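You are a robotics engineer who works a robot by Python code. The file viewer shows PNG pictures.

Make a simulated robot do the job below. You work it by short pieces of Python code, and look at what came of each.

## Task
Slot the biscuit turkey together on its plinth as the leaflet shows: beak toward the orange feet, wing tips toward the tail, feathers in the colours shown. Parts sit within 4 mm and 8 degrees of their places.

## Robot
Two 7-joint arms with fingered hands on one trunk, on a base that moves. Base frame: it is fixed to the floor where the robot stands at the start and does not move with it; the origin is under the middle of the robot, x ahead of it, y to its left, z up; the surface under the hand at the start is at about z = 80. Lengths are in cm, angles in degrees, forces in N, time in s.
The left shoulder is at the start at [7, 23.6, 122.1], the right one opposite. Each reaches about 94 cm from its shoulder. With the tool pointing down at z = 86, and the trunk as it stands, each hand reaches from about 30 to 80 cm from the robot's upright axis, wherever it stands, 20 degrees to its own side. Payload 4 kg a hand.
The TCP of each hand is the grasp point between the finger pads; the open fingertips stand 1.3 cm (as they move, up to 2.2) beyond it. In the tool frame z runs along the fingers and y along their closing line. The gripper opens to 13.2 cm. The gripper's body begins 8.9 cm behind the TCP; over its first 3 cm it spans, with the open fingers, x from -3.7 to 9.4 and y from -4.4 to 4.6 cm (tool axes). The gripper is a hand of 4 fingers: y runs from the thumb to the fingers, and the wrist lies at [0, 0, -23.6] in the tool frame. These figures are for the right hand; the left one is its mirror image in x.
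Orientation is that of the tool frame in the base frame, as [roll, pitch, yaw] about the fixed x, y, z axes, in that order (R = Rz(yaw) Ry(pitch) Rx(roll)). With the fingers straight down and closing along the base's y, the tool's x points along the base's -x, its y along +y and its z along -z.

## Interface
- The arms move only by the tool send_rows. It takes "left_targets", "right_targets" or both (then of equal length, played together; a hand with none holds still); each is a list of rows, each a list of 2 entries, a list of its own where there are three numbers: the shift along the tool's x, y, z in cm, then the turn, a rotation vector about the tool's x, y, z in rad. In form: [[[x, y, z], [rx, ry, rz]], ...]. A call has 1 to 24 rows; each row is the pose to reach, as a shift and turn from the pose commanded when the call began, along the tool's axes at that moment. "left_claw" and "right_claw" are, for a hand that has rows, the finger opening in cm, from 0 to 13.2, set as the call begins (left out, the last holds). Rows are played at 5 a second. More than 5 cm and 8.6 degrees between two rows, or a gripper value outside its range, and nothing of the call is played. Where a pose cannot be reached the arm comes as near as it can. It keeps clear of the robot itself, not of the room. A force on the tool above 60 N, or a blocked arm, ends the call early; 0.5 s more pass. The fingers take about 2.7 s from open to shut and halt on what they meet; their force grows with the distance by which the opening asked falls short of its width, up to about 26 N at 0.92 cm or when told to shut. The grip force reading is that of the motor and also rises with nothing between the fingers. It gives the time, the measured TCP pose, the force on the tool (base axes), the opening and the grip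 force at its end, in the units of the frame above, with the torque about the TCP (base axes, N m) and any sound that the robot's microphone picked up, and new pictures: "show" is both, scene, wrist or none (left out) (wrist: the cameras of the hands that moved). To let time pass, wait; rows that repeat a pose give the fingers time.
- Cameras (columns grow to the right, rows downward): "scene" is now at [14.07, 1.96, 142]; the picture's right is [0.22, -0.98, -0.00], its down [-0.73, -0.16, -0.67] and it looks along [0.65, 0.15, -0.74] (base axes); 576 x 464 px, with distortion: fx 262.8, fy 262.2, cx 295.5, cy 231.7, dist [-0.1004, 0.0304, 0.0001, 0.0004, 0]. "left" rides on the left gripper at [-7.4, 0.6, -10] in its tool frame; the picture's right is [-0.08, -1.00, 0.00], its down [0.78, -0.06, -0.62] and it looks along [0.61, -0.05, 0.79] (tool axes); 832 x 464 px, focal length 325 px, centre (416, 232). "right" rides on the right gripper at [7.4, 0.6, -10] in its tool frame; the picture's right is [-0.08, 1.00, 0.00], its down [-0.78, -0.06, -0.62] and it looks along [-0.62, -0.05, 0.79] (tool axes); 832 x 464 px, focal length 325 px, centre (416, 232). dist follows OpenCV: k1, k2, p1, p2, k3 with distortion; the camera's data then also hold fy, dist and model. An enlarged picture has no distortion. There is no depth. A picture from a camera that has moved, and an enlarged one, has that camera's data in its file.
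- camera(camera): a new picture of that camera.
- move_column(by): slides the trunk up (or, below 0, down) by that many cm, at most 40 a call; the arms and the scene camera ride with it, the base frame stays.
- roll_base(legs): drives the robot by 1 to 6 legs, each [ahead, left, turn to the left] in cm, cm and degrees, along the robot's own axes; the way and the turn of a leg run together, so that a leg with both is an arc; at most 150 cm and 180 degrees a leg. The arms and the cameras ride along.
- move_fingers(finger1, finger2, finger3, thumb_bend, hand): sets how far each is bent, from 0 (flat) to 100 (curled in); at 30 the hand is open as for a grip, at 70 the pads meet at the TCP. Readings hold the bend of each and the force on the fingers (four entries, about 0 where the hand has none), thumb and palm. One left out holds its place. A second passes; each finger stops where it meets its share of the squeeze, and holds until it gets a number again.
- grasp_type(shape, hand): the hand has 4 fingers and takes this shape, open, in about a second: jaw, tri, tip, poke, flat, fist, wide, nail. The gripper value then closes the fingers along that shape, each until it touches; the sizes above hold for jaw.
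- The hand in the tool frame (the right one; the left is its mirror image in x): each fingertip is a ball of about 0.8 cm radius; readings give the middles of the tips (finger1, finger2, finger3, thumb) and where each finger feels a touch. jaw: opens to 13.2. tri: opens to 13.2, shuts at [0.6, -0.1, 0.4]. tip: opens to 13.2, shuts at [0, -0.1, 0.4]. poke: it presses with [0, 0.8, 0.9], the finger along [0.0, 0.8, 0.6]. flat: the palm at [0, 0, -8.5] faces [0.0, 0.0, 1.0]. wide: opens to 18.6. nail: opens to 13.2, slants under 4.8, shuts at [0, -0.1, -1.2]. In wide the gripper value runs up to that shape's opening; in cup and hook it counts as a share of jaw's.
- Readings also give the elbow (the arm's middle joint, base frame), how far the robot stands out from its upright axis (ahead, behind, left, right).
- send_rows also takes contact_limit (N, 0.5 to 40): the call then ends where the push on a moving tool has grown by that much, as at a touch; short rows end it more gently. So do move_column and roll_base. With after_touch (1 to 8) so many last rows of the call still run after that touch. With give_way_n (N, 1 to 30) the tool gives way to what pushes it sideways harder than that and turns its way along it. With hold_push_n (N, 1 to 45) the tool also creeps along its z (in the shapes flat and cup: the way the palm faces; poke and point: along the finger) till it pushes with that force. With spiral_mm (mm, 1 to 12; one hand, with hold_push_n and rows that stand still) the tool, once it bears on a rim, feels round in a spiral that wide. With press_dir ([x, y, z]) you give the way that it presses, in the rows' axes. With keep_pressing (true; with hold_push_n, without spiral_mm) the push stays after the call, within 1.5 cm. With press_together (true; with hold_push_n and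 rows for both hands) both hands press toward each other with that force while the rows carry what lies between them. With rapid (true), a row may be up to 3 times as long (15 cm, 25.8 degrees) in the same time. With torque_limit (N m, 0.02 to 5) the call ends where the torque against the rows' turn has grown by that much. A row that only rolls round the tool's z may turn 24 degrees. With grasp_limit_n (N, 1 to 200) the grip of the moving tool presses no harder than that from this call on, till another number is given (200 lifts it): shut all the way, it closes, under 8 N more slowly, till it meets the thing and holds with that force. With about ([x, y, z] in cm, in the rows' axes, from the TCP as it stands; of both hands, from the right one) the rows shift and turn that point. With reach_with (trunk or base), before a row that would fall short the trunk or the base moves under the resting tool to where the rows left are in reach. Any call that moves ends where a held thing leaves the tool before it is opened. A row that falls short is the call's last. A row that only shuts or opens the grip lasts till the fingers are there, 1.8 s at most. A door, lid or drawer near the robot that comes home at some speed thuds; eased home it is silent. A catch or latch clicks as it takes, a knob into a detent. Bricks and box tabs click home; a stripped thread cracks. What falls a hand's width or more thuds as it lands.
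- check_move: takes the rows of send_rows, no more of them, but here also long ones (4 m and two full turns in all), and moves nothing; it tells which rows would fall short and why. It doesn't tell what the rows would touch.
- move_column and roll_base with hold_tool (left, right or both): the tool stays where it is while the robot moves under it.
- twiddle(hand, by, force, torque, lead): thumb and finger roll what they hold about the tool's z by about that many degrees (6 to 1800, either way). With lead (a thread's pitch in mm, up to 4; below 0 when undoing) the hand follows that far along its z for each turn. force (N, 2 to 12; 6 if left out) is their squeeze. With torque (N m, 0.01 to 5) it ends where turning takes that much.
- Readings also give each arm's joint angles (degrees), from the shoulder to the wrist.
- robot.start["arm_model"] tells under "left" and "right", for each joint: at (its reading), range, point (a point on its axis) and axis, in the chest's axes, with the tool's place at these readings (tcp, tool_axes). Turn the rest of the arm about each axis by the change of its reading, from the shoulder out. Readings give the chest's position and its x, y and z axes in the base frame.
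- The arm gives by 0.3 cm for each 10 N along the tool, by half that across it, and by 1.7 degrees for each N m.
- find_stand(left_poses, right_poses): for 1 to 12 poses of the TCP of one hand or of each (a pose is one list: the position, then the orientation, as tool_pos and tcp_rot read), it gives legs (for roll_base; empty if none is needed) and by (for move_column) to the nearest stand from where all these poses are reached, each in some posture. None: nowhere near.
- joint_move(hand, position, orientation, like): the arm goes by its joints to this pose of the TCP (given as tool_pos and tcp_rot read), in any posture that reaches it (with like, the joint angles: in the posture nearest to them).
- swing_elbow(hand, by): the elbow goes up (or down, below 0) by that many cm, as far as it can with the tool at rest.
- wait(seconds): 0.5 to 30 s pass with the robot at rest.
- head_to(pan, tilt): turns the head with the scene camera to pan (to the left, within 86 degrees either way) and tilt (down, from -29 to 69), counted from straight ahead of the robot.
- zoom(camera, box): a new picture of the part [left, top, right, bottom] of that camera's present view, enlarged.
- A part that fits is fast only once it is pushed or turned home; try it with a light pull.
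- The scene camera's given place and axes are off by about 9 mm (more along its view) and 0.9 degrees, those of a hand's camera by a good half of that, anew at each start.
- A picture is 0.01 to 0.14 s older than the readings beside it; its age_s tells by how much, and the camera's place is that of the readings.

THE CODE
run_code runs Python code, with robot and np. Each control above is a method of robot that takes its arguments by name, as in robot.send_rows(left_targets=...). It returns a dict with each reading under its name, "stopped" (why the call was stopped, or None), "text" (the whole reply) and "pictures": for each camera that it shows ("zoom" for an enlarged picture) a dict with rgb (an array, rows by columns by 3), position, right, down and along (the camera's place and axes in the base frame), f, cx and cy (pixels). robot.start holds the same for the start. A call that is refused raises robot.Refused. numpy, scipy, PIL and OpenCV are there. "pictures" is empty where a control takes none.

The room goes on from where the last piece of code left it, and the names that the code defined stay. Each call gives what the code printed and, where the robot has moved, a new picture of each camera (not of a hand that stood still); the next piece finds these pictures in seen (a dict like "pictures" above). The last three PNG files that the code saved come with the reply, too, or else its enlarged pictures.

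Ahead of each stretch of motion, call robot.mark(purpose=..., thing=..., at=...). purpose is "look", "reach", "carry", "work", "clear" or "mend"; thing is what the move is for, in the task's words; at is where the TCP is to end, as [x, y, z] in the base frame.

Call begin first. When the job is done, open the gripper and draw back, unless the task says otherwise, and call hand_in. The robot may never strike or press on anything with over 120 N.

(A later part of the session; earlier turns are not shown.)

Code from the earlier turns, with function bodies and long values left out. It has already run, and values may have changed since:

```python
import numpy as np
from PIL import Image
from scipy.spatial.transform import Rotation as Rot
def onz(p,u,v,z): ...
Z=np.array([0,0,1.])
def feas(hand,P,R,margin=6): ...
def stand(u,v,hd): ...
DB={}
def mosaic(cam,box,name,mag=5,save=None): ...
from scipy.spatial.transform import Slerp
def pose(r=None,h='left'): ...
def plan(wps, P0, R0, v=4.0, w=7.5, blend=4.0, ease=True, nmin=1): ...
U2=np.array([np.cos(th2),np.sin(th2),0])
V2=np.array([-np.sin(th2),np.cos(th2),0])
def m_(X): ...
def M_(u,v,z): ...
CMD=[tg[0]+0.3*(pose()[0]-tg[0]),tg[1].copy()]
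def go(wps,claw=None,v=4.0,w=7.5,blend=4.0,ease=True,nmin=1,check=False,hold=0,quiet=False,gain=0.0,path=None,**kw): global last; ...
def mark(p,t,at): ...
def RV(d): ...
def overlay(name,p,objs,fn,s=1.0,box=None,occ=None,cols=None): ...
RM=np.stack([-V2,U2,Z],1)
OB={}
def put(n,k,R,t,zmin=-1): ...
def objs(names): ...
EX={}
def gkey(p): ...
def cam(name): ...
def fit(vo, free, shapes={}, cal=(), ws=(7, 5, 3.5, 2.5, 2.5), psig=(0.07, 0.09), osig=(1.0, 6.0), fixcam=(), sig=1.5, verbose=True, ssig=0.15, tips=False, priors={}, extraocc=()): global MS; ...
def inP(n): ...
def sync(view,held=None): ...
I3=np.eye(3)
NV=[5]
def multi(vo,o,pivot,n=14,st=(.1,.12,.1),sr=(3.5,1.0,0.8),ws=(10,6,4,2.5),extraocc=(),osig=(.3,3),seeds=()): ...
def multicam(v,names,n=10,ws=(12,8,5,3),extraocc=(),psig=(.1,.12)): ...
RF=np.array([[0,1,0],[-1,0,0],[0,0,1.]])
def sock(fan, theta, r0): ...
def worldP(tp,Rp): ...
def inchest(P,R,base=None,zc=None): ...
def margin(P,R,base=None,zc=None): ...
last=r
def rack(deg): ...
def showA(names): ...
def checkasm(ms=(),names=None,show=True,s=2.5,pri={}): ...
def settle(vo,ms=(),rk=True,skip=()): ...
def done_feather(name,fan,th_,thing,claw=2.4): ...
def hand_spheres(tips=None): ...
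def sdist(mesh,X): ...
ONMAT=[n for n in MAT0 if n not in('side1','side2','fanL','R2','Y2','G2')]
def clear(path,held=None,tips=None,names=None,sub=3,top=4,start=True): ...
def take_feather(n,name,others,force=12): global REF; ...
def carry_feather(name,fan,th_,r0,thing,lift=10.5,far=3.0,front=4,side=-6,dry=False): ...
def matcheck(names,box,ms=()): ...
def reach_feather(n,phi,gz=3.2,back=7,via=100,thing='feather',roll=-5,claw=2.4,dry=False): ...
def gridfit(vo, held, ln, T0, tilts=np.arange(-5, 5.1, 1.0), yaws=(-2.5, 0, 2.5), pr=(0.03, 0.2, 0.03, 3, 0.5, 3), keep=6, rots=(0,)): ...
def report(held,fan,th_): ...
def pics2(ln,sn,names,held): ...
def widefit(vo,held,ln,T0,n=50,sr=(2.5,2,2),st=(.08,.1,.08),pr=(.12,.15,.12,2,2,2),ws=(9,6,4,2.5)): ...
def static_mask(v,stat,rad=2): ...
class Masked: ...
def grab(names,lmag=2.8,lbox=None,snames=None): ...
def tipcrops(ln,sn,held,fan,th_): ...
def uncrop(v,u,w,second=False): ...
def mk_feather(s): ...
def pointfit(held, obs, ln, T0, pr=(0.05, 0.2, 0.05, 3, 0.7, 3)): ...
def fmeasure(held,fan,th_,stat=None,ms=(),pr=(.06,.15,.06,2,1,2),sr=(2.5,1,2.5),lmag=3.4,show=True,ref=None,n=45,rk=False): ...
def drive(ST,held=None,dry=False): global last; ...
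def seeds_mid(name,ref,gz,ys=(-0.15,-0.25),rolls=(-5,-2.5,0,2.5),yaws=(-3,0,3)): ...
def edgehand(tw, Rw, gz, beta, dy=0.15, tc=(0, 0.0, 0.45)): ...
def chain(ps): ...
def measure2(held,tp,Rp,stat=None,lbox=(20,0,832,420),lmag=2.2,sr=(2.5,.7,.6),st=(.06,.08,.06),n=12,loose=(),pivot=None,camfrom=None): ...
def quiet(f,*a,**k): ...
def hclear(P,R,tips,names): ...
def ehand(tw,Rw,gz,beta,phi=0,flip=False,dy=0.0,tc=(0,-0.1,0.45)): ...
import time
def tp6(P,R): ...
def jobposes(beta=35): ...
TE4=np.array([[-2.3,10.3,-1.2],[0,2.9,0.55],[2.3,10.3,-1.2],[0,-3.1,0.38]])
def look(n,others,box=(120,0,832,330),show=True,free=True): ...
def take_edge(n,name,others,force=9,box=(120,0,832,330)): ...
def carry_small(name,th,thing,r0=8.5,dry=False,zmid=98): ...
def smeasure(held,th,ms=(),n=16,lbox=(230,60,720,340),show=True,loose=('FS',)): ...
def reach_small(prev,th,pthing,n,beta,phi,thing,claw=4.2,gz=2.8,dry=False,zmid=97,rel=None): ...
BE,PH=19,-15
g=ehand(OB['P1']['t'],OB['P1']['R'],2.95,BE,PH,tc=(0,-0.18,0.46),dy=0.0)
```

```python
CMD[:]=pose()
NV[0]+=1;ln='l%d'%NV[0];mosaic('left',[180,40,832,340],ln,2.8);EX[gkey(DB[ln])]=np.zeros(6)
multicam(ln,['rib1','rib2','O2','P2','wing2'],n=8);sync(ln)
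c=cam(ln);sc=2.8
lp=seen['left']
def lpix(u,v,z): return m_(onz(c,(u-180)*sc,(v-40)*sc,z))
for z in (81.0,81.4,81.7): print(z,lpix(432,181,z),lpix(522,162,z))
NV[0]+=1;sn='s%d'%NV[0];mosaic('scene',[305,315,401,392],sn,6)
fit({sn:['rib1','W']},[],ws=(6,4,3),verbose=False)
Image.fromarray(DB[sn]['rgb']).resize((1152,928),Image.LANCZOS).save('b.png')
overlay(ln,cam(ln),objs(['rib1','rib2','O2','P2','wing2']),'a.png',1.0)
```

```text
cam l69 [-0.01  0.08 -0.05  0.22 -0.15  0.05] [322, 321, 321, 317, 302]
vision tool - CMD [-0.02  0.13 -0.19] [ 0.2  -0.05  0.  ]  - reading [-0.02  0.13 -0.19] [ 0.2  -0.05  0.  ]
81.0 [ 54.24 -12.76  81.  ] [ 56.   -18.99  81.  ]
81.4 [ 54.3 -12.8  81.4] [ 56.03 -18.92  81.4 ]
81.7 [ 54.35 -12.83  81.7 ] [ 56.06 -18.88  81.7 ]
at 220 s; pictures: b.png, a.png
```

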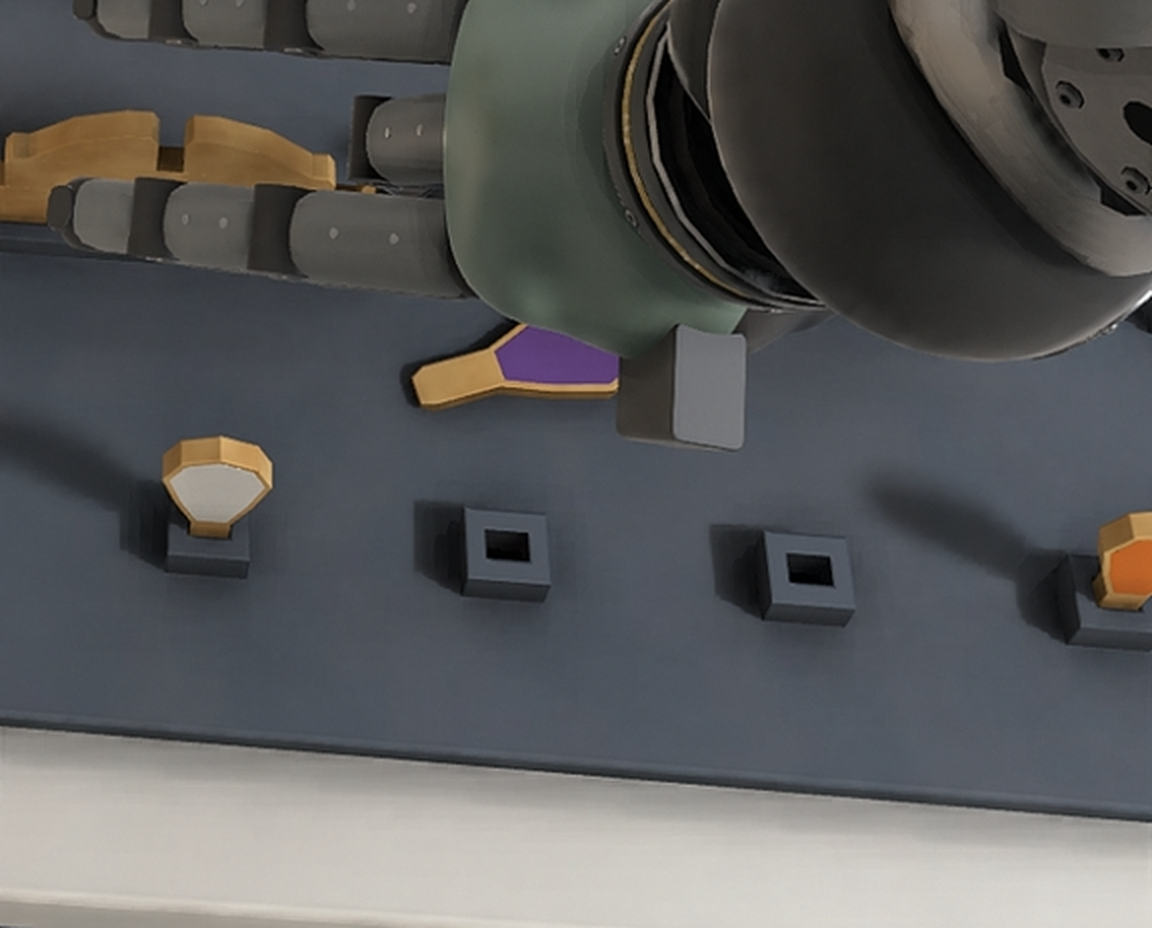

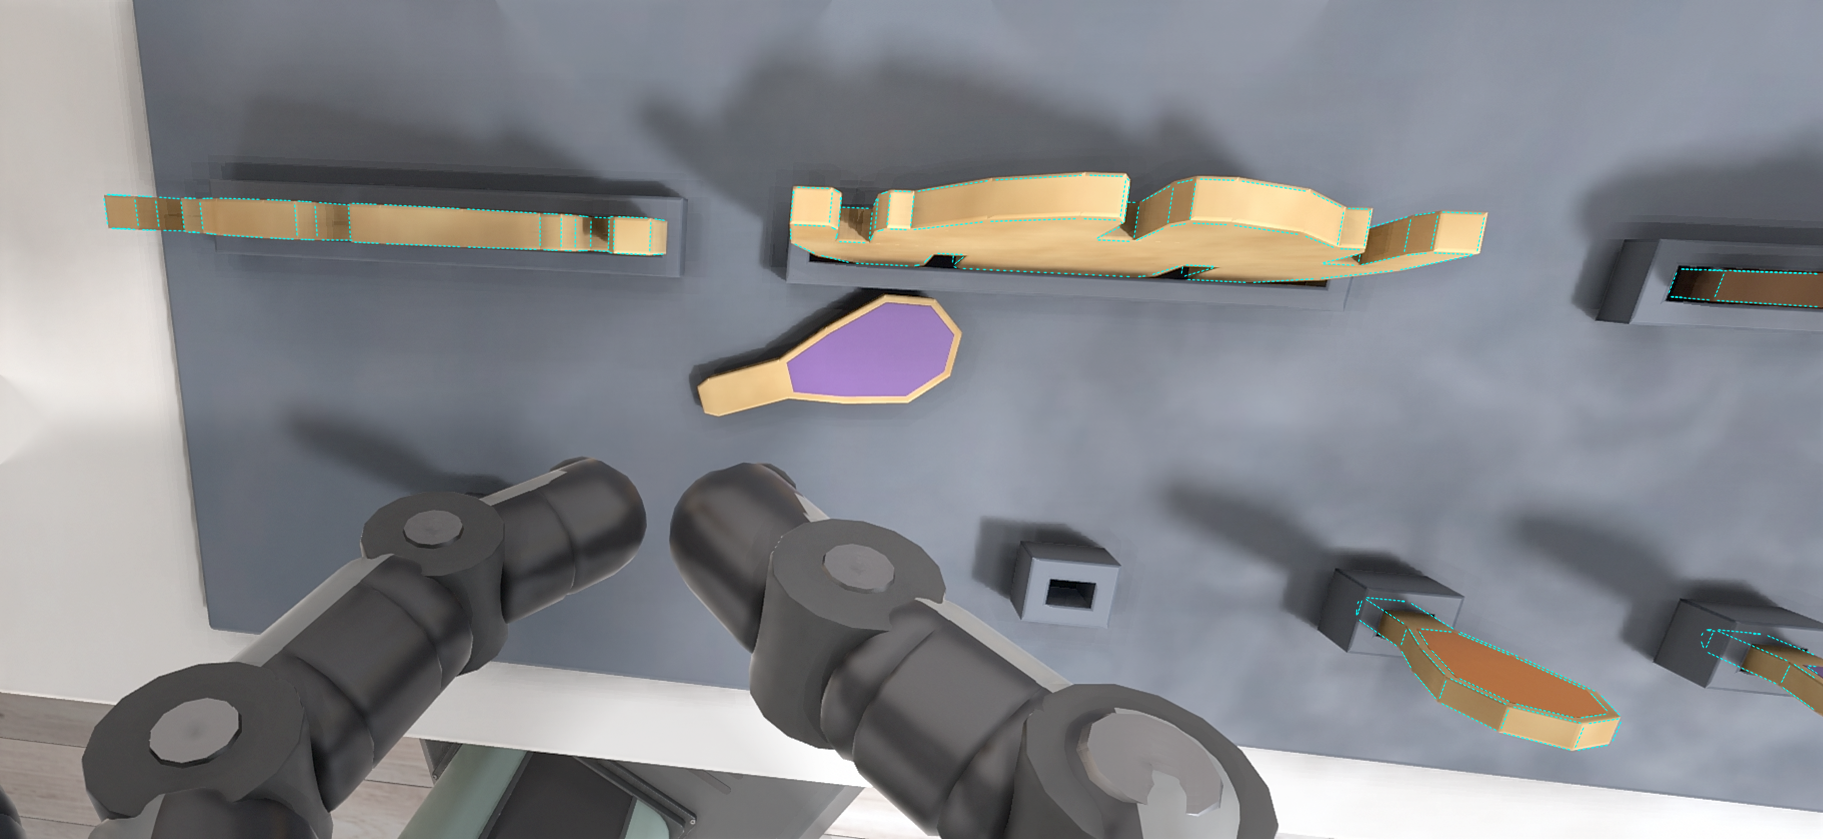

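```python
a0=M_(54.28,-12.8,81.1);a1=M_(56.03,-18.92,81.1);ez=(a1-a0)/np.linalg.norm(a1-a0);ey=-Z;ex=np.cross(ey,ez)
put('P1','fS',np.stack([ex,ey,ez],1),a0+2.2*ez+np.array([0,0,0.0]))
multi({ln:['P1'],sn:['P1']},'P1',[0,0,1.5],n=12,st=(.1,.2,.1),sr=(.5,2,.5),osig=(.5,3))
print(m_(OB['P1']['t']),np.round(RM.T@OB['P1']['R'],3))
overlay(ln,cam(ln),objs(['P1']),'a.png',2,[600,200,1200,680]);overlay(sn,cam(sn),objs(['P1','W','rib1']),'b.png',2)
cs=cam(sn)
# holder of P1: top corners in both pictures
L=[(1031,561),(1119,566),(1107,626),(1022,620)];S=[(763,531),(847,535),(853,593),(767,589)]
def tri2(r1,r2):
    (o1,d1),(o2,d2)=r1,r2;Am=np.stack([d1,-d2],1);s=np.linalg.lstsq(Am,o2-o1,rcond=None)[0];return (o1+s[0]*d1+o2+s[1]*d2)/2,np.linalg.norm(o1+s[0]*d1-o2-s[1]*d2)
def rr(c,u,v): o=np.array(c['position']);return o,onz(c,u,v,80)-o
for l,s in zip(L,S):
    X,e=tri2(rr(cam(ln),*l),rr(cs,s[0]/2,s[1]/2));print(m_(X),round(e,2))
for l in [(787,281),(1345,308),(683,276),(214,253),(213,627),(140,60)]: print(l,[m_(onz(cam(ln),*l,z)) for z in (80.8,82.2)])
```

```text
multi P1 [(153, np.float64(0.0)), (153, np.float64(0.0)), (153, np.float64(0.0)), (153, np.float64(0.0)), (152, np.float64(0.0)), (152, np.float64(0.0))]
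[ 54.87 -14.8   81.39] [[ 0.32 -0.    0.95]
 [-0.94 -0.09  0.32]
 [ 0.09 -1.   -0.03]]
[ 50.89 -21.28  82.4 ] 0.01
[ 50.96 -23.38  82.36] 0.06
[ 49.48 -23.26  82.69] 0.03
[ 49.42 -21.19  82.71] 0.09
(787, 281) [array([ 57.23, -14.64,  80.8 ]), array([ 57.28, -14.68,  82.2 ])]
(1345, 308) [array([ 57.26, -27.63,  80.8 ]), array([ 57.31, -26.91,  82.2 ])]
(683, 276) [array([ 57.22, -11.97,  80.8 ]), array([ 57.28, -12.16,  82.2 ])]
(214, 253) [array([57.2,  1.2, 80.8]), array([57.25,  0.25, 82.2 ])]
(213, 627) [array([45.71,  2.62, 80.8 ]), array([46.43,  1.59, 82.2 ])]
(140, 60) [array([62.  ,  2.75, 80.8 ]), array([61.77,  1.7 , 82.2 ])]
at 220 s; pictures: a.png, b.png
```

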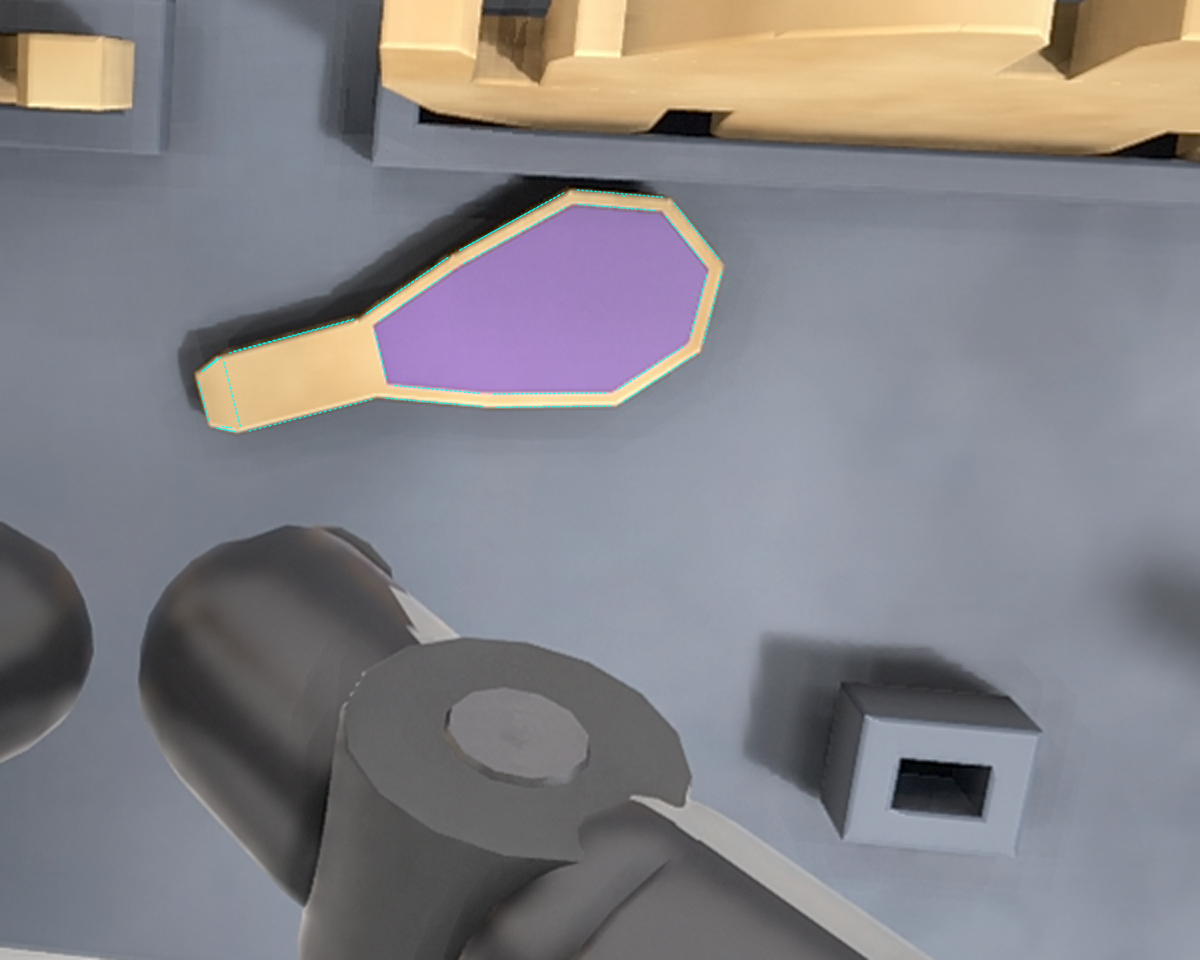

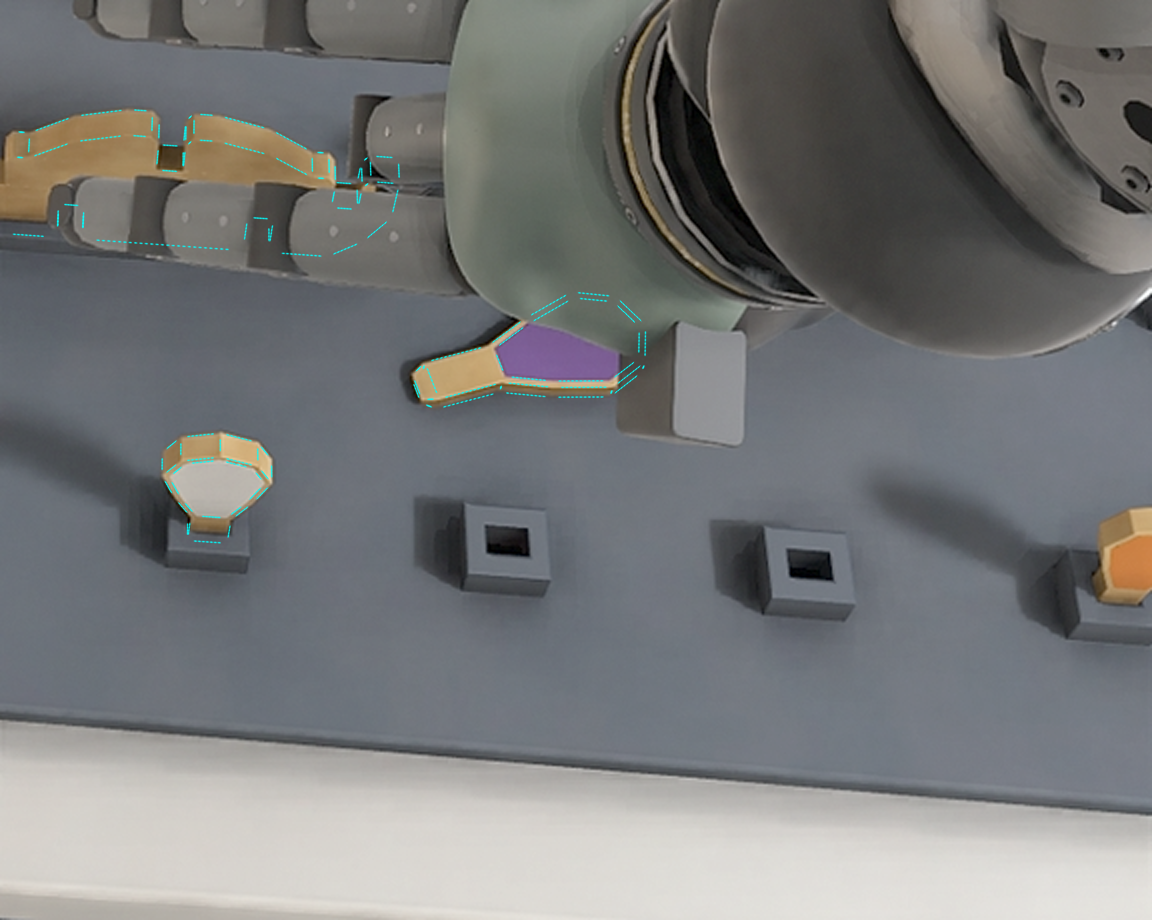

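```python
ZM=81.1
t=m_(OB['P1']['t']);ez=RM.T@OB['P1']['R'][:,2];print(t,ez)
def flat(u,v,h):
    ez=RM@np.array([-np.sin(np.radians(h)),np.cos(np.radians(h)),0]) if False else np.cos(np.radians(h))*U2+np.sin(np.radians(h))*V2
    ey=-Z;return M_(u,v,ZM+0.28),np.stack([np.cross(ey,ez),ey,ez],1)
ezw=OB['P1']['R'][:,2];H0=np.degrees(np.arctan2(ezw@V2,ezw@U2));print('heading',H0)
tw,Rw=flat(t[0],t[1],H0);put('P1','fS',Rw,tw)
if 'P1' not in ONMAT: ONMAT.append('P1')
BOX=[(49.3,51.0,v-1.05,v+1.05) for v in (-7.12,-14.72,-22.32,-29.92,-37.52)]+[(57.25,59.0,-26.9,-14.68),(57.25,59.0,-12.16,0.25),(57.3,59.0,-40.5,-32.5)]
def boxclear(P,R,tips,S=None):
    S,L=hand_spheres(tips) if S is None else S;X=S[:,:3]@R.T+P;X=np.c_[X@U2,X@V2,X[:,2]];best=(9,)
    for b in BOX:
        d=np.sqrt(np.maximum(0,np.maximum(b[0]-X[:,0],X[:,0]-b[1]))**2+np.maximum(0,np.maximum(b[2]-X[:,1],X[:,1]-b[3]))**2+np.maximum(0,X[:,2]-82.5)**2)-S[:,3];k=d.argmin()
        if d[k]<best[0]: best=(round(float(d[k]),2),L[k],round(b[2]))
    return best
print(m_(M_(1,2,3)),M_(1,2,3)@U2,M_(1,2,3)@V2)
TD=np.array([[-2.3,10.3,-1.2],[0,1.3,0.53],[2.3,10.3,-1.2],[0,-1.5,0.35]])
def thumbpose(pt,yaw,phi,beta):
    Rh=RM@RV([0,0,yaw])@RV([0,-phi,0])@np.stack([[0,-1,0],[-1,0,0],[0,0,-1.]],1)@RV([0,-beta,0])
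    return pt+0.8*Z-Rh@TD[3],Rh
p0=tw+Rw@[0,0,1.8]+0.28*Z;dlt=M_(-2.8,0.7,0)-M_(0,0,0);print(m_(p0))
for yaw in (0,10,20):
  for phi in (-20,-26,-32):
    for beta in (8,16):
        hs=[thumbpose(p0+f*dlt,yaw,phi,beta) for f in (0,.33,.66,1)]
        print(yaw,phi,beta,min(hclear(*h,TD,['W','rib1','rib2','O2']) for h in hs),min(boxclear(*h,TD) for h in hs),[margin(*hs[0]),margin(*hs[-1])])
```

```text
[ 54.87 -14.8   81.39] [ 0.95  0.32 -0.03]
heading -71.57202577902557
[1. 2. 3.] 0.9999999999999999 1.9999999999999998
[ 55.44 -16.51  81.66]
0 -20 8 (-0.15, 'rib1', 'f1.0') (0.69, 'f4.0', -16) [10, 10]
0 -20 16 (-0.33, 'W', 'f3.1') (0.64, 'f4.0', -16) [10, 10]
0 -26 8 (0.68, 'W', 'f3.0') (0.69, 'f4.0', -16) [10, 10]
0 -26 16 (0.4, 'W', 'f3.0') (0.64, 'f4.0', -16) [6, 6]
0 -32 8 (1.31, 'W', 'f3.0') (0.69, 'f4.0', -16) [3, 3]
0 -32 16 (1.07, 'W', 'f3.0') (0.65, 'f4.0', -16) [3, 3]
10 -20 8 (-0.5, 'W', 'f3.0') (0.65, 'f2.0', -16) [15, 15]
10 -20 16 (-0.74, 'W', 'f3.0') (0.68, 'f2.0', -16) [10, 10]
10 -26 8 (0.23, 'W', 'f3.0') (0.69, 'f4.0', -16) [10, 10]
10 -26 16 (-0.01, 'W', 'f3.0') (0.69, 'f4.0', -16) [6, 6]
10 -32 8 (1.22, 'W', 'f3.0') (0.69, 'f4.0', -16) [3, 3]
10 -32 16 (0.89, 'W', 'f3.0') (0.69, 'f4.0', -16) [0, 0]
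20 -20 8 (-0.4, 'W', 'f3.0') (0.28, 'f2.0', -16) [15, 15]
20 -20 16 (-0.25, 'W', 'f3.0') (0.3, 'f2.0', -16) [10, 10]
20 -26 8 (0.42, 'W', 'f3.0') (0.47, 'f2.0', -16) [10, 10]
20 -26 16 (0.16, 'W', 'f3.0') (0.49, 'f2.0', -16) [6, 6]
20 -32 8 (0.51, 'rib2', 'f4.2') (0.58, 'f4.1', -27) [3, 6]
20 -32 16 (1.09, 'rib2', 'f4.2') (0.69, 'f4.0', -16) [0, 0]
at 220 s; pictures: none, as the robot has not moved
```

```python
tw2,Rw2=tw+dlt,Rw
def nailhand(tw,Rw,zf=2.82,diag=17,zt=0.3):
    # part y is down on the mat; tool z along part y, tool +x toward the tip, turned by diag
    Rh=Rw@np.stack([[0,0,1.],[1,0,0],[0,1,0]],1)@RV([0,0,diag]);return tw+Rw@np.array([0,0,zf])-Rh@np.array([0,-0.1,zt]),Rh
for dg in (17,-17):
    g=nailhand(tw2,Rw2,diag=dg);print(dg,m_(g[0]),np.round(RM.T@g[1],2).tolist())
DG=-17 if (RM.T@nailhand(tw2,Rw2,diag=-17)[1])[0,1]*0+abs((RM.T@nailhand(tw2,Rw2,diag=-17)[1])[0,1])>0.4 else 17
print('DG',DG)
g=nailhand(tw2,Rw2,diag=DG)
for nm,st in (('cur',None),('4,-1',stand(4,-1,-32)),('4,-14,-26',stand(4,-14,-26)),('12,-16,-24',stand(12,-16,-24)),('0,-16,-10',stand(0,-16,-10))):
    for zc in (140,128,116,104):
        print(nm,zc,'pick',margin(*g,base=st,zc=zc),'ins-24',[margin(*nailhand(*worldP(*sock('FS',-24,r0)),diag=DG),base=st,zc=zc) for r0 in (10,6)],'ins+24',[margin(*nailhand(*worldP(*sock('FS',24,r0)),diag=DG),base=st,zc=zc) for r0 in (10,6)])
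```

```text
17 [ 52.86 -16.78  81.68] [[1.0, 0.02, 0.0], [0.02, -1.0, 0.0], [0.0, 0.0, -1.0]]
-17 [ 52.88 -16.83  81.68] [[0.81, 0.58, 0.0], [0.58, -0.81, 0.0], [0.0, 0.0, -1.0]]
DG -17
cur 140 pick 15 ins-24 [0, 0] ins+24 [0, 0]
cur 128 pick 15 ins-24 [0, 0] ins+24 [0, 0]
cur 116 pick 15 ins-24 [0, 0] ins+24 [10, 10]
cur 104 pick 15 ins-24 [0, 0] ins+24 [0, 0]
4,-1 140 pick 15 ins-24 [0, 0] ins+24 [0, 0]
4,-1 128 pick 15 ins-24 [0, 0] ins+24 [6, 3]
4,-1 116 pick 15 ins-24 [15, 10] ins+24 [15, 15]
4,-1 104 pick 15 ins-24 [6, 6] ins+24 [15, 10]
4,-14,-26 140 pick 15 ins-24 [0, 0] ins+24 [3, 0]
4,-14,-26 128 pick 15 ins-24 [10, 10] ins+24 [15, 10]
4,-14,-26 116 pick 15 ins-24 [15, 15] ins+24 [15, 15]
4,-14,-26 104 pick 15 ins-24 [15, 15] ins+24 [15, 15]
12,-16,-24 140 pick 15 ins-24 [0, 0] ins+24 [0, 0]
12,-16,-24 128 pick 15 ins-24 [0, 0] ins+24 [6, 0]
12,-16,-24 116 pick 10 ins-24 [15, 15] ins+24 [15, 15]
12,-16,-24 104 pick 6 ins-24 [6, 6] ins+24 [15, 15]
0,-16,-10 140 pick 15 ins-24 [15, 15] ins+24 [15, 15]
0,-16,-10 128 pick 15 ins-24 [15, 15] ins+24 [15, 15]
0,-16,-10 116 pick 15 ins-24 [15, 15] ins+24 [15, 15]
0,-16,-10 104 pick 15 ins-24 [15, 15] ins+24 [15, 15]
at 220 s; pictures: none, as the robot has not moved
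```

```python
def fpinch(tw,Rw,gx,gz,phi,flip=False,roll=-5,tc=(0,-0.15,0.45)):
    # face pinch on a plate at (gx,gz); phi>0: wrist toward the part's -x ; unflipped: fingers on the part's -y side
    Rh=Rw@RV([0,-phi,0])@(RV([0,0,180]) if flip else I3)@np.diag([1,-1,-1.])@RV([roll,0,0]);return tw+Rw@np.array([gx,0,gz])-Rh@np.array(tc),Rh
print(np.round(RM.T@OB['wing1']['R'],2).tolist(),np.round(RM.T@OB['head']['R'],2).tolist())
J={}
J['O2']=ehand(OB['O2']['t'],OB['O2']['R'],2.8,40,15);J['s-48']=ehand(*worldP(*sock('FS',-48,7.5)),2.8,40,15)
J['P1']=nailhand(tw2,Rw2,diag=-17);J['s-24']=nailhand(*worldP(*sock('FS',-24,7.5)),diag=-17)
J['P2']=ehand(OB['P2']['t'],OB['P2']['R'],2.8,17,-20);J['s24']=ehand(*worldP(*sock('FS',24,7.5)),2.8,17,-20)
J['W']=ehand(OB['W']['t'],OB['W']['R'],2.8,35,15);J['s0']=ehand(*worldP(*sock('FS',0,7.5)),2.8,35,15)
for n in ('rib1','rib2'): J[n]=ehand(OB[n]['t'],RM,4.0,35,0)
for a in (-1.35,-4.15): J['r%.0f'%a]=ehand(*worldP(np.array([a,0,2.5]),RF),4.0,35,0)
for n in ('wing1','wing2'): J[n]=fpinch(OB[n]['t'],OB[n]['R'],0.3,4.2,15)
for b in (4.79,-4.79): J['w%.0f'%b]=fpinch(*worldP(np.array([-2.75,b,3]),I3),0.3,4.2,15)
J['head']=fpinch(OB['head']['t'],OB['head']['R'],-1.5,7,30);J['h']=fpinch(*worldP(np.array([-2.75,0,5]),I3),-1.5,7,30)
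t0=time.time()
for u in (0,5,10):
    for v in (-12,-18,-24):
        for hd in (-22,-10):
            for zc in (140,128):
                st=stand(u,v,hd);bad=[k for k,h in J.items() if not feas('left',*inchest(*h,base=st,zc=zc),6)]
                print(u,v,hd,zc,bad)
print(time.time()-t0)
```

```text
[[1.0, -0.0, 0.0], [0.0, 1.0, 0.0], [-0.0, -0.0, 1.0]] [[1.0, 0.0, 0.0], [-0.0, 1.0, -0.0], [-0.0, 0.0, 1.0]]
0 -12 -22 140 ['P2', 'wing1', 'head']
0 -12 -22 128 ['P2', 'wing1', 'head']
0 -12 -10 140 ['P2', 'wing1', 'wing2', 'head']
0 -12 -10 128 ['P2', 'wing1', 'wing2', 'head']
0 -18 -22 140 ['P2', 'wing1', 'head']
0 -18 -22 128 ['P2', 'W', 'r-1', 'r-4', 'wing1', 'head']
0 -18 -10 140 ['P2', 'wing1', 'head']
0 -18 -10 128 ['P2', 'wing1', 'head']
0 -24 -22 140 ['wing1', 'head']
0 -24 -22 128 ['s-48', 'W', 's0', 'r-1', 'r-4', 'wing1', 'head']
0 -24 -10 140 ['P2', 's24', 'wing1', 'w5', 'head']
0 -24 -10 128 ['P2', 's24', 'wing1', 'head']
5 -12 -22 140 ['s-24', 'P2', 'wing1', 'head']
5 -12 -22 128 ['P2', 'W', 'wing1', 'head']
5 -12 -10 140 ['P2', 'wing1', 'wing2', 'head']
5 -12 -10 128 ['P2', 'wing1', 'head']
5 -18 -22 140 ['s-24', 'P2', 'W', 'wing1', 'head']
5 -18 -22 128 ['P2', 's24', 'W', 'r-1', 'head']
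5 -18 -10 140 ['P2', 'wing1', 'head']
5 -18 -10 128 ['P2', 'wing1', 'head']
5 -24 -22 140 ['s-48', 's-24', 'W', 'r-4', 'head']
5 -24 -22 128 ['O2', 's-48', 'W', 'r-1', 'head']
5 -24 -10 140 ['P2', 'wing1', 'head']
5 -24 -10 128 ['P2', 'W', 'r-1', 'r-4', 'wing1', 'head']
10 -12 -22 140 ['s-24', 'P2', 'W', 'r-4', 'wing1', 'head']
10 -12 -22 128 ['O2', 's-24', 'P2', 'W', 'head']
10 -12 -10 140 ['P2', 'wing1', 'head']
10 -12 -10 128 ['P2', 'W', 'wing1', 'head']
10 -18 -22 140 ['s-24', 'P2', 's24', 'W', 'r-1', 'r-4', 'head']
10 -18 -22 128 ['O2', 'P2', 's24', 'W']
10 -18 -10 140 ['P2', 'W', 'wing1', 'head']
10 -18 -10 128 ['P2', 'W', 'r-4', 'wing1', 'head']
10 -24 -22 140 ['s-48', 's-24', 'P2', 's24', 'W', 'r-1', 'r-4']
10 -24 -22 128 ['O2', 's-48', 'P2', 's24', 'W', 'rib1']
10 -24 -10 140 ['P2', 'W', 'r-4', 'wing1', 'head']
10 -24 -10 128 ['O2', 'P2', 's24', 'W', 's0', 'r-1', 'r-4', 'head']
25.90480089187622
at 220 s; pictures: none, as the robot has not moved
```

```python
J['P2']=ehand(OB['P2']['t'],OB['P2']['R']@RV([0,0,180]),2.8,19,-20)
J['W']=ehand(OB['W']['t'],OB['W']['R'],2.8,30,15);J['s0']=ehand(*worldP(*sock('FS',0,7.5)),2.8,30,15)
print('cur',{k:margin(*h) for k,h in J.items()})
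t0=time.time()
for u in (3,7,11):
    for v in (-8,-14,-20):
        for hd in (-20,-10):
            for zc in (140,132):
                st=stand(u,v,hd);bad=[k for k,h in J.items() if not feas('left',*inchest(*h,base=st,zc=zc),8)]
                print(u,v,hd,zc,bad)
print(time.time()-t0)
```

```text
cur {'O2': 15, 's-48': 3, 'P1': 15, 's-24': 0, 'P2': 15, 's24': 15, 'W': 15, 's0': 15, 'rib1': 6, 'rib2': 10, 'r-1': 10, 'r-4': 10, 'wing1': 0, 'wing2': 15, 'w5': 15, 'w-5': 15, 'head': 0, 'h': 15}
3 -8 -20 140 ['wing1', 'head']
3 -8 -20 132 ['wing1', 'head']
3 -8 -10 140 ['P2', 'wing1', 'wing2', 'head']
3 -8 -10 132 ['P2', 'wing1', 'wing2', 'head']
3 -14 -20 140 ['wing1', 'head']
3 -14 -20 132 ['r-4', 'wing1', 'head']
3 -14 -10 140 ['wing1', 'wing2', 'head']
3 -14 -10 132 ['wing1', 'head']
3 -20 -20 140 ['wing1', 'head']
3 -20 -20 132 ['s24', 's0', 'r-1', 'r-4', 'wing1', 'head']
3 -20 -10 140 ['wing1', 'head']
3 -20 -10 132 ['wing1', 'head']
7 -8 -20 140 ['s-24', 'wing1', 'head']
7 -8 -20 132 ['wing1', 'head']
7 -8 -10 140 ['P2', 'wing1', 'wing2', 'head']
7 -8 -10 132 ['P2', 'wing1', 'wing2', 'head']
7 -14 -20 140 ['s-24', 'wing1', 'head']
7 -14 -20 132 ['W', 'r-1', 'r-4', 'wing1', 'head']
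7 -14 -10 140 ['wing1', 'head']
7 -14 -10 132 ['wing1', 'head']
7 -20 -20 140 ['s-24', 's24', 'r-1', 'r-4', 'wing1', 'head']
7 -20 -20 132 ['O2', 's24', 'W', 's0', 'r-1', 'r-4', 'head']
7 -20 -10 140 ['wing1', 'head']
7 -20 -10 132 ['r-4', 'wing1', 'head']
11 -8 -20 140 ['O2', 's-24', 'wing1', 'head']
11 -8 -20 132 ['s-24', 'wing1', 'head']
11 -8 -10 140 ['P2', 'wing1', 'wing2', 'head']
11 -8 -10 132 ['wing1', 'wing2', 'head']
11 -14 -20 140 ['s-24', 'W', 'r-1', 'r-4', 'wing1', 'head']
11 -14 -20 132 ['O2', 's-24', 's24', 'W', 'r-1', 'r-4', 'head']
11 -14 -10 140 ['wing1', 'head']
11 -14 -10 132 ['wing1', 'head']
11 -20 -20 140 ['s-48', 's-24', 's24', 'W', 'r-1', 'r-4', 'head']
11 -20 -20 132 ['O2', 's-24', 's24', 'W', 'r-1']
11 -20 -10 140 ['r-4', 'wing1', 'head']
11 -20 -10 132 ['O2', 's24', 'W', 'r-1', 'r-4', 'head']
18.15385866165161
at 220 s; pictures: none, as the robot has not moved
```

```python
h0=thumbpose(p0,0,-28,8);pre=(h0[0]+1.0*Z,h0[1]);ab=(h0[0]+5*Z,h0[1])
wps=[ab,pre];path=plan(wps,*CMD,3.5,7.5,2)
d=clear(path,tips=TD,names=[o for o in ONMAT if o!='P1']);print(chain(path+[h0,(h0[0]+dlt,h0[1])]))
if d>0.5:
    mark('mend','fallen purple feather',h0[0]);r=go(wps,claw=1.1,v=3.5,blend=2)
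    NV[0]+=1;ln='l%d'%NV[0];mosaic('left',[120,0,832,400],ln,2.4);EX[gkey(DB[ln])]=np.zeros(6)
    multicam(ln,['P1','rib1','rib2','O2'],n=8);sync(ln)
    tips=np.array(last['left_fingertips']);print('tips in part',np.round(((CMD[0]+tips@CMD[1].T-OB['P1']['t'])@OB['P1']['R'])[[1,3]],2).tolist())
    overlay(ln,cam(ln),objs(['P1','rib1','rib2','O2','W']),'a.png',0.8)
```

```text
clear: ['rib2 1.71 f4.0@6.0', 'rib1 1.91 f2.1@6.0', 'W 2.62 f3.0@6.0', 'O2 6.08 palm@6.0']
every row is in reach
t 221.9 stop None P [57.37  2.19 84.61] uv [ 54.81 -17.09  84.61] rot [152.0, 7.1, -166.1] F [0.7, -0.2, 0.5] T [-0.01, -0.01, 0.0] w 1.05 gf 0.0 ff [0.0, 0.1, 0.0, 0.1, 0.1, 0.1] 
 q [80.3, -13.5, -137.6, 66.6, -73.2, 11.5, -69.0] chest z 139.76 ["left joints allow a turn about the tool's z of: [100.0, -250.0]"]
 M [ 55.27 -15.55  84.61]  err [-0.13 -0.2   0.14] [ 0.26 -0.14  0.18]
cam l71 [-0.02  0.01 -0.03  0.09 -0.01 -0.06] [396, 394, 394, 394, 390]
vision tool - CMD [-0.03 -0.04  0.08] [-0.13 -0.15 -0.22]  - reading [ 0.03  0.19 -0.06] [ 0.09 -0.06  0.03]
tips in part [[-0.84, -3.35, -0.68], [0.03, -2.15, 1.81]]
at 222 s; pictures: scene, left, a.png
```

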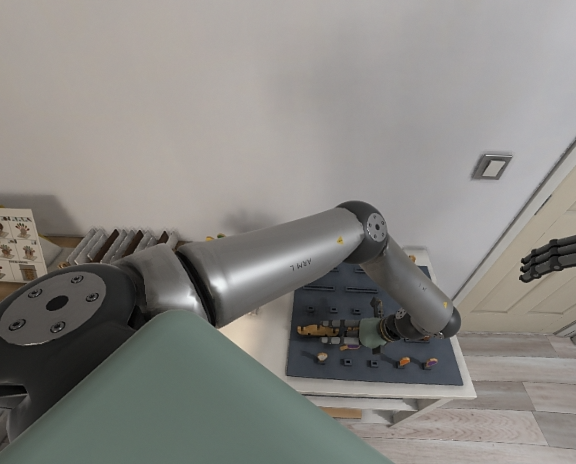

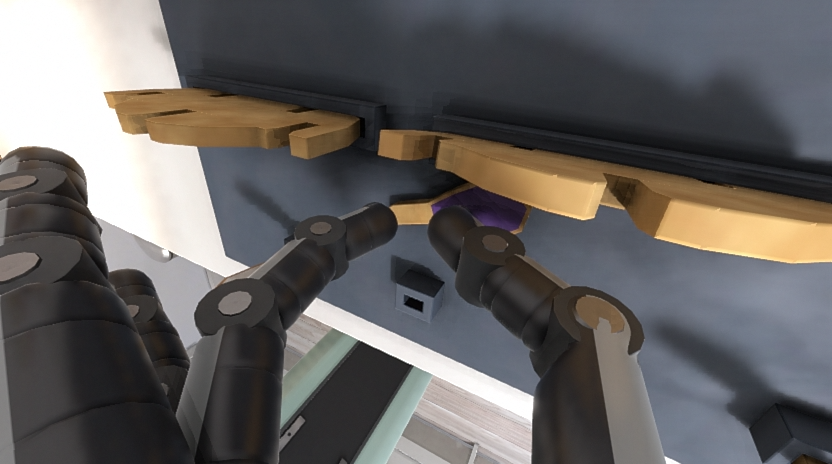

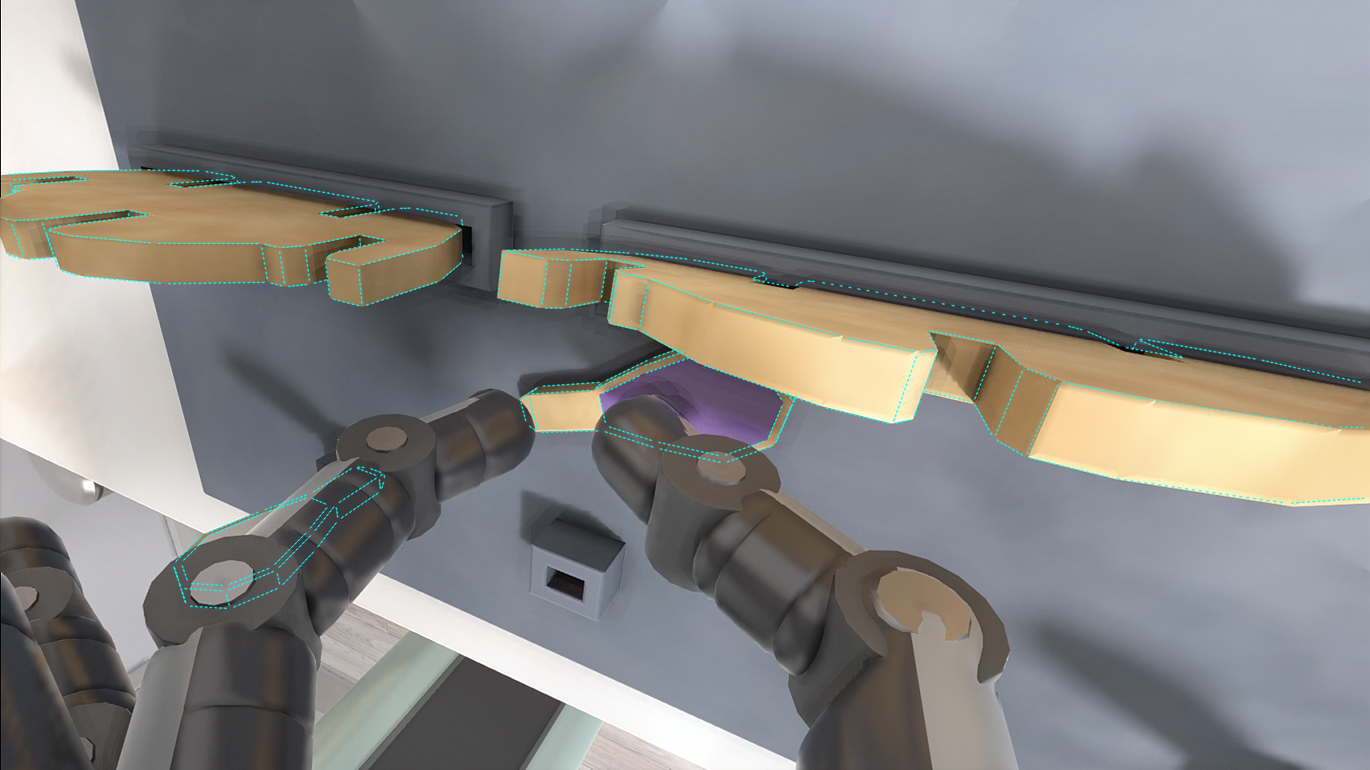

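```python
P,R=CMD
r=go([(P-1.3*Z,R)],path=[(P-z_*Z,R) for z_ in (0.4,0.7,0.9,1.1,1.3)],contact_limit=2)
print(last['left_touch'],last['left_fingertips'])
P,R=CMD
if last['stopped']:
    mark('mend','fallen purple feather',P+dlt)
    r=go([(P+dlt,R)],path=[(P+f*dlt,R) for f in (0.08,0.22,0.4,0.58,0.76,0.9,1.0)],hold_push_n=3,press_dir=[float(x) for x in R.T@(-Z)])
    print(last['left_touch'],last['left_fingertips'])
```

```text
t 223.4 stop stopped in row 5 (left hand): the force on the tool changed by as much as was asked; the commanded pose now lies on the row's line, as far along as the tool got P [57.43  2.29 83.59] uv [ 54.9  -17.01  83.59] rot [152.2, 7.2, -166.1] F [-0.1, 0.3, 1.4] T [-0.04, 0.0, -0.03] w 1.15 gf 0.1 ff [0.0, 0.0, 0.1, 0.0, 1.1, 0.0] 
 q [77.5, -13.3, -136.9, 63.4, -73.9, 9.5, -71.0] chest z 140.15 ["left joints allow a turn about the tool's z of: [100.0, -250.0]", "stopped in row 5 (left hand): the force on the tool changed by as much as was asked; the commanded pose now lies on the row's line, as far along as the tool got"]
 M [ 55.35 -15.47  83.59]  err [ 0.   -0.1   0.34] [ 0.27 -0.03  0.01]
[None, None, None, [0.66, -1.54, 1.38]] [[-2.32, 10.21, -1.22], [-0.02, 1.4, 0.54], [2.24, 10.09, -1.19], [0.07, -1.43, 0.38]]
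t 225.2 stop None P [54.53  2.15 83.77] uv [ 52.12 -16.18  83.77] rot [152.3, 7.3, -166.0] F [0.8, 0.7, 4.0] T [-0.02, -0.04, 0.04] w 1.0 gf 0.1 ff [0.0, 0.1, 0.0, 0.0, 3.4, 0.0] 
 q [77.5, -12.9, -135.0, 68.9, -74.7, 7.0, -66.0] chest z 140.15 ["left joints allow a turn about the tool's z of: [110.0, -240.0]"]
 M [ 52.55 -14.71  83.77]  err [-0.    0.06  0.18] [ 0.09 -0.04 -0.13]
[None, None, None, [0.63, -1.8, 1.52]] [[-2.32, 10.21, -1.22], [-0.02, 1.4, 0.54], [2.24, 10.09, -1.19], [-0.06, -1.48, 0.38]]
at 225 s; pictures: scene, left
```

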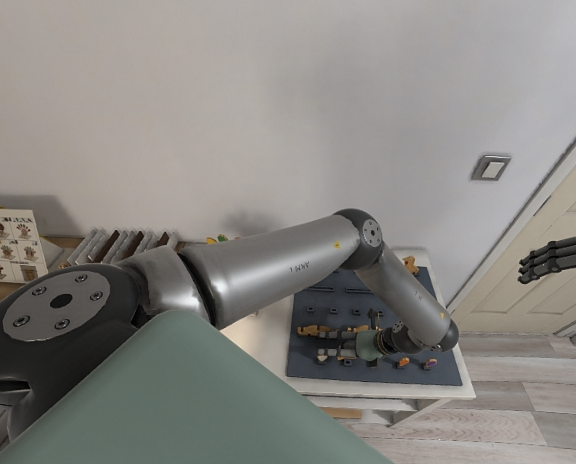

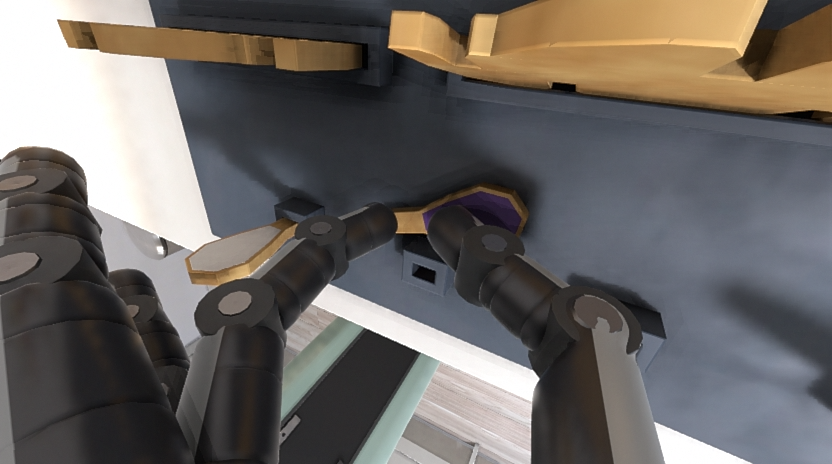

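```python
put('P1','fS',Rw,tw+dlt)
NV[0]+=1;ln='l%d'%NV[0];mosaic('left',[120,0,832,400],ln,2.4);EX[gkey(DB[ln])]=np.zeros(6)
multicam(ln,['rib1','rib2','W'],n=8);sync(ln)
multi({ln:['P1']},'P1',[0,0,1.5],n=24,st=(.25,.02,.25),sr=(1,5,2),osig=(.5,4))
def showflat(n):
    ezw=OB[n]['R'][:,2];print(n,'origin',m_(OB[n]['t']),'grip',m_(OB[n]['t']+2.82*ezw),'heading',np.degrees(np.arctan2(ezw@V2,ezw@U2)),'normal',OB[n]['R'][:,1])
showflat('P1');overlay(ln,cam(ln),objs(['P1','rib1','rib2','W']),'a.png',1.0)
```

```text
cam l72 [-0.04  0.05 -0.16  0.64 -0.08 -0.25] [356, 323, 287, 232, 217]
vision tool - CMD [ 0.02  0.13 -0.15] [ 0.68 -0.11  0.01]  - reading [ 0.02  0.13 -0.15] [ 0.68 -0.11  0.01]
multi P1 [(131, np.float64(0.0)), (131, np.float64(0.0)), (131, np.float64(0.0)), (86, np.float64(0.06)), (71, np.float64(0.11)), (50, np.float64(0.15))]
P1 origin [ 52.09 -13.99  81.34] grip [ 52.98 -16.67  81.31] heading -71.59605733903274 normal [-0.    0.01 -1.  ]
at 225 s; pictures: a.png
```

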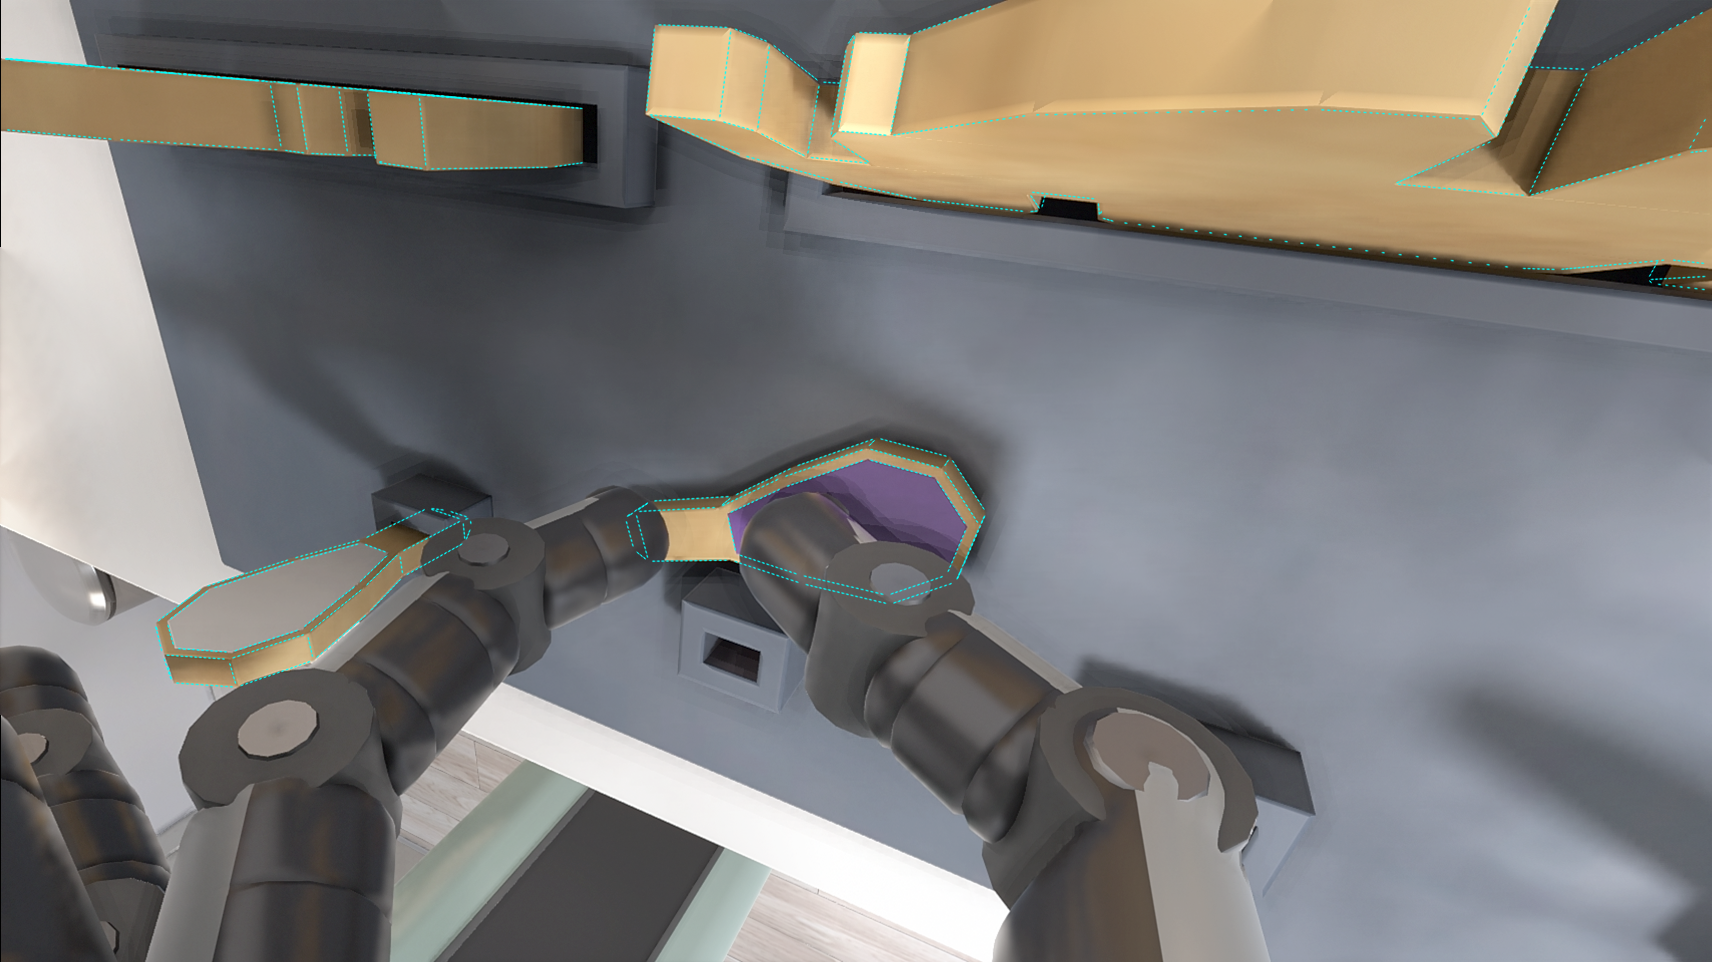

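```python
P,R=CMD
g=ehand(OB['O2']['t'],OB['O2']['R'],2.82,40,15,tc=(0,-0.18,0.46))
up=(P+4*Z,R);w1=(M_(52,-19,98),Slerp([0,1],Rot.from_matrix([R,g[1]]))(0.55).as_matrix())
wps=[up,w1];path=plan(wps,*CMD,4,7.5,2)
d=clear(path,tips=TE4,names=[o for o in ONMAT if o!='P1']);go(wps,check=True)
if d>0.5:
    mark('clear','fallen purple feather',w1[0]);r=go(wps,blend=2)
    ST=stand(5,-14,-13);mark('reach','orange feather',g[0]);r=drive(ST)
```

```text
clear: ['W 1.04 f3.0@0.0', 'rib1 2.92 f1.0@0.0', 'rib2 4.21 f4.0@0.0', 'O2 5.99 f4.2@1.0']
7 every row is in reach

t 227.2 stop None P [55.41 -2.12 98.14] uv [ 51.52 -20.49  98.14] rot [176.0, 25.5, -160.7] F [-0.5, -0.1, -0.7] T [0.0, -0.01, -0.01] w 1.09 gf 0.0 ff [0.0, 0.1, 0.0, 0.0, 0.1, 0.1] 
 q [100.2, -9.3, -126.3, 108.9, -74.9, -12.2, -29.9] chest z 140.28 ["left joints allow a turn about the tool's z of: [140.0, -200.0]"]
 M [ 52.08 -19.05  98.14]  err [ 0.08 -0.05  0.14] [ 0.52  0.63 -0.51]
clear: ['W 10.49 f3.0@0.0', 'rib2 10.88 f4.0@0.0', 'O2 12.58 f4.0@2.0', 'rib1 13.28 f1.0@0.0']
end [ 48.99 -18.44  98.  ] leg [-1.6459849392895174, -15.189638648720189, 19.2]
t 229.1 stop None P [52.14 -2.44 98.25] uv [ 48.33 -19.7   98.25] rot [175.6, 25.6, -141.2] F [0.1, 0.1, -0.6] T [0.01, 0.01, 0.01] w 1.09 gf 0.0 ff [0.0, 0.1, 0.0, 0.0, 0.1, 0.0] 
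 q [100.2, -9.5, -126.2, 108.7, -75.1, -11.8, -30.0] chest z 140.37 []
base [9.98, -11.58, 7.1] want [  9.39 -11.53   6.5 ] off was [-0.09  0.02 -0.14]
at 229 s; pictures: scene, right, left
```

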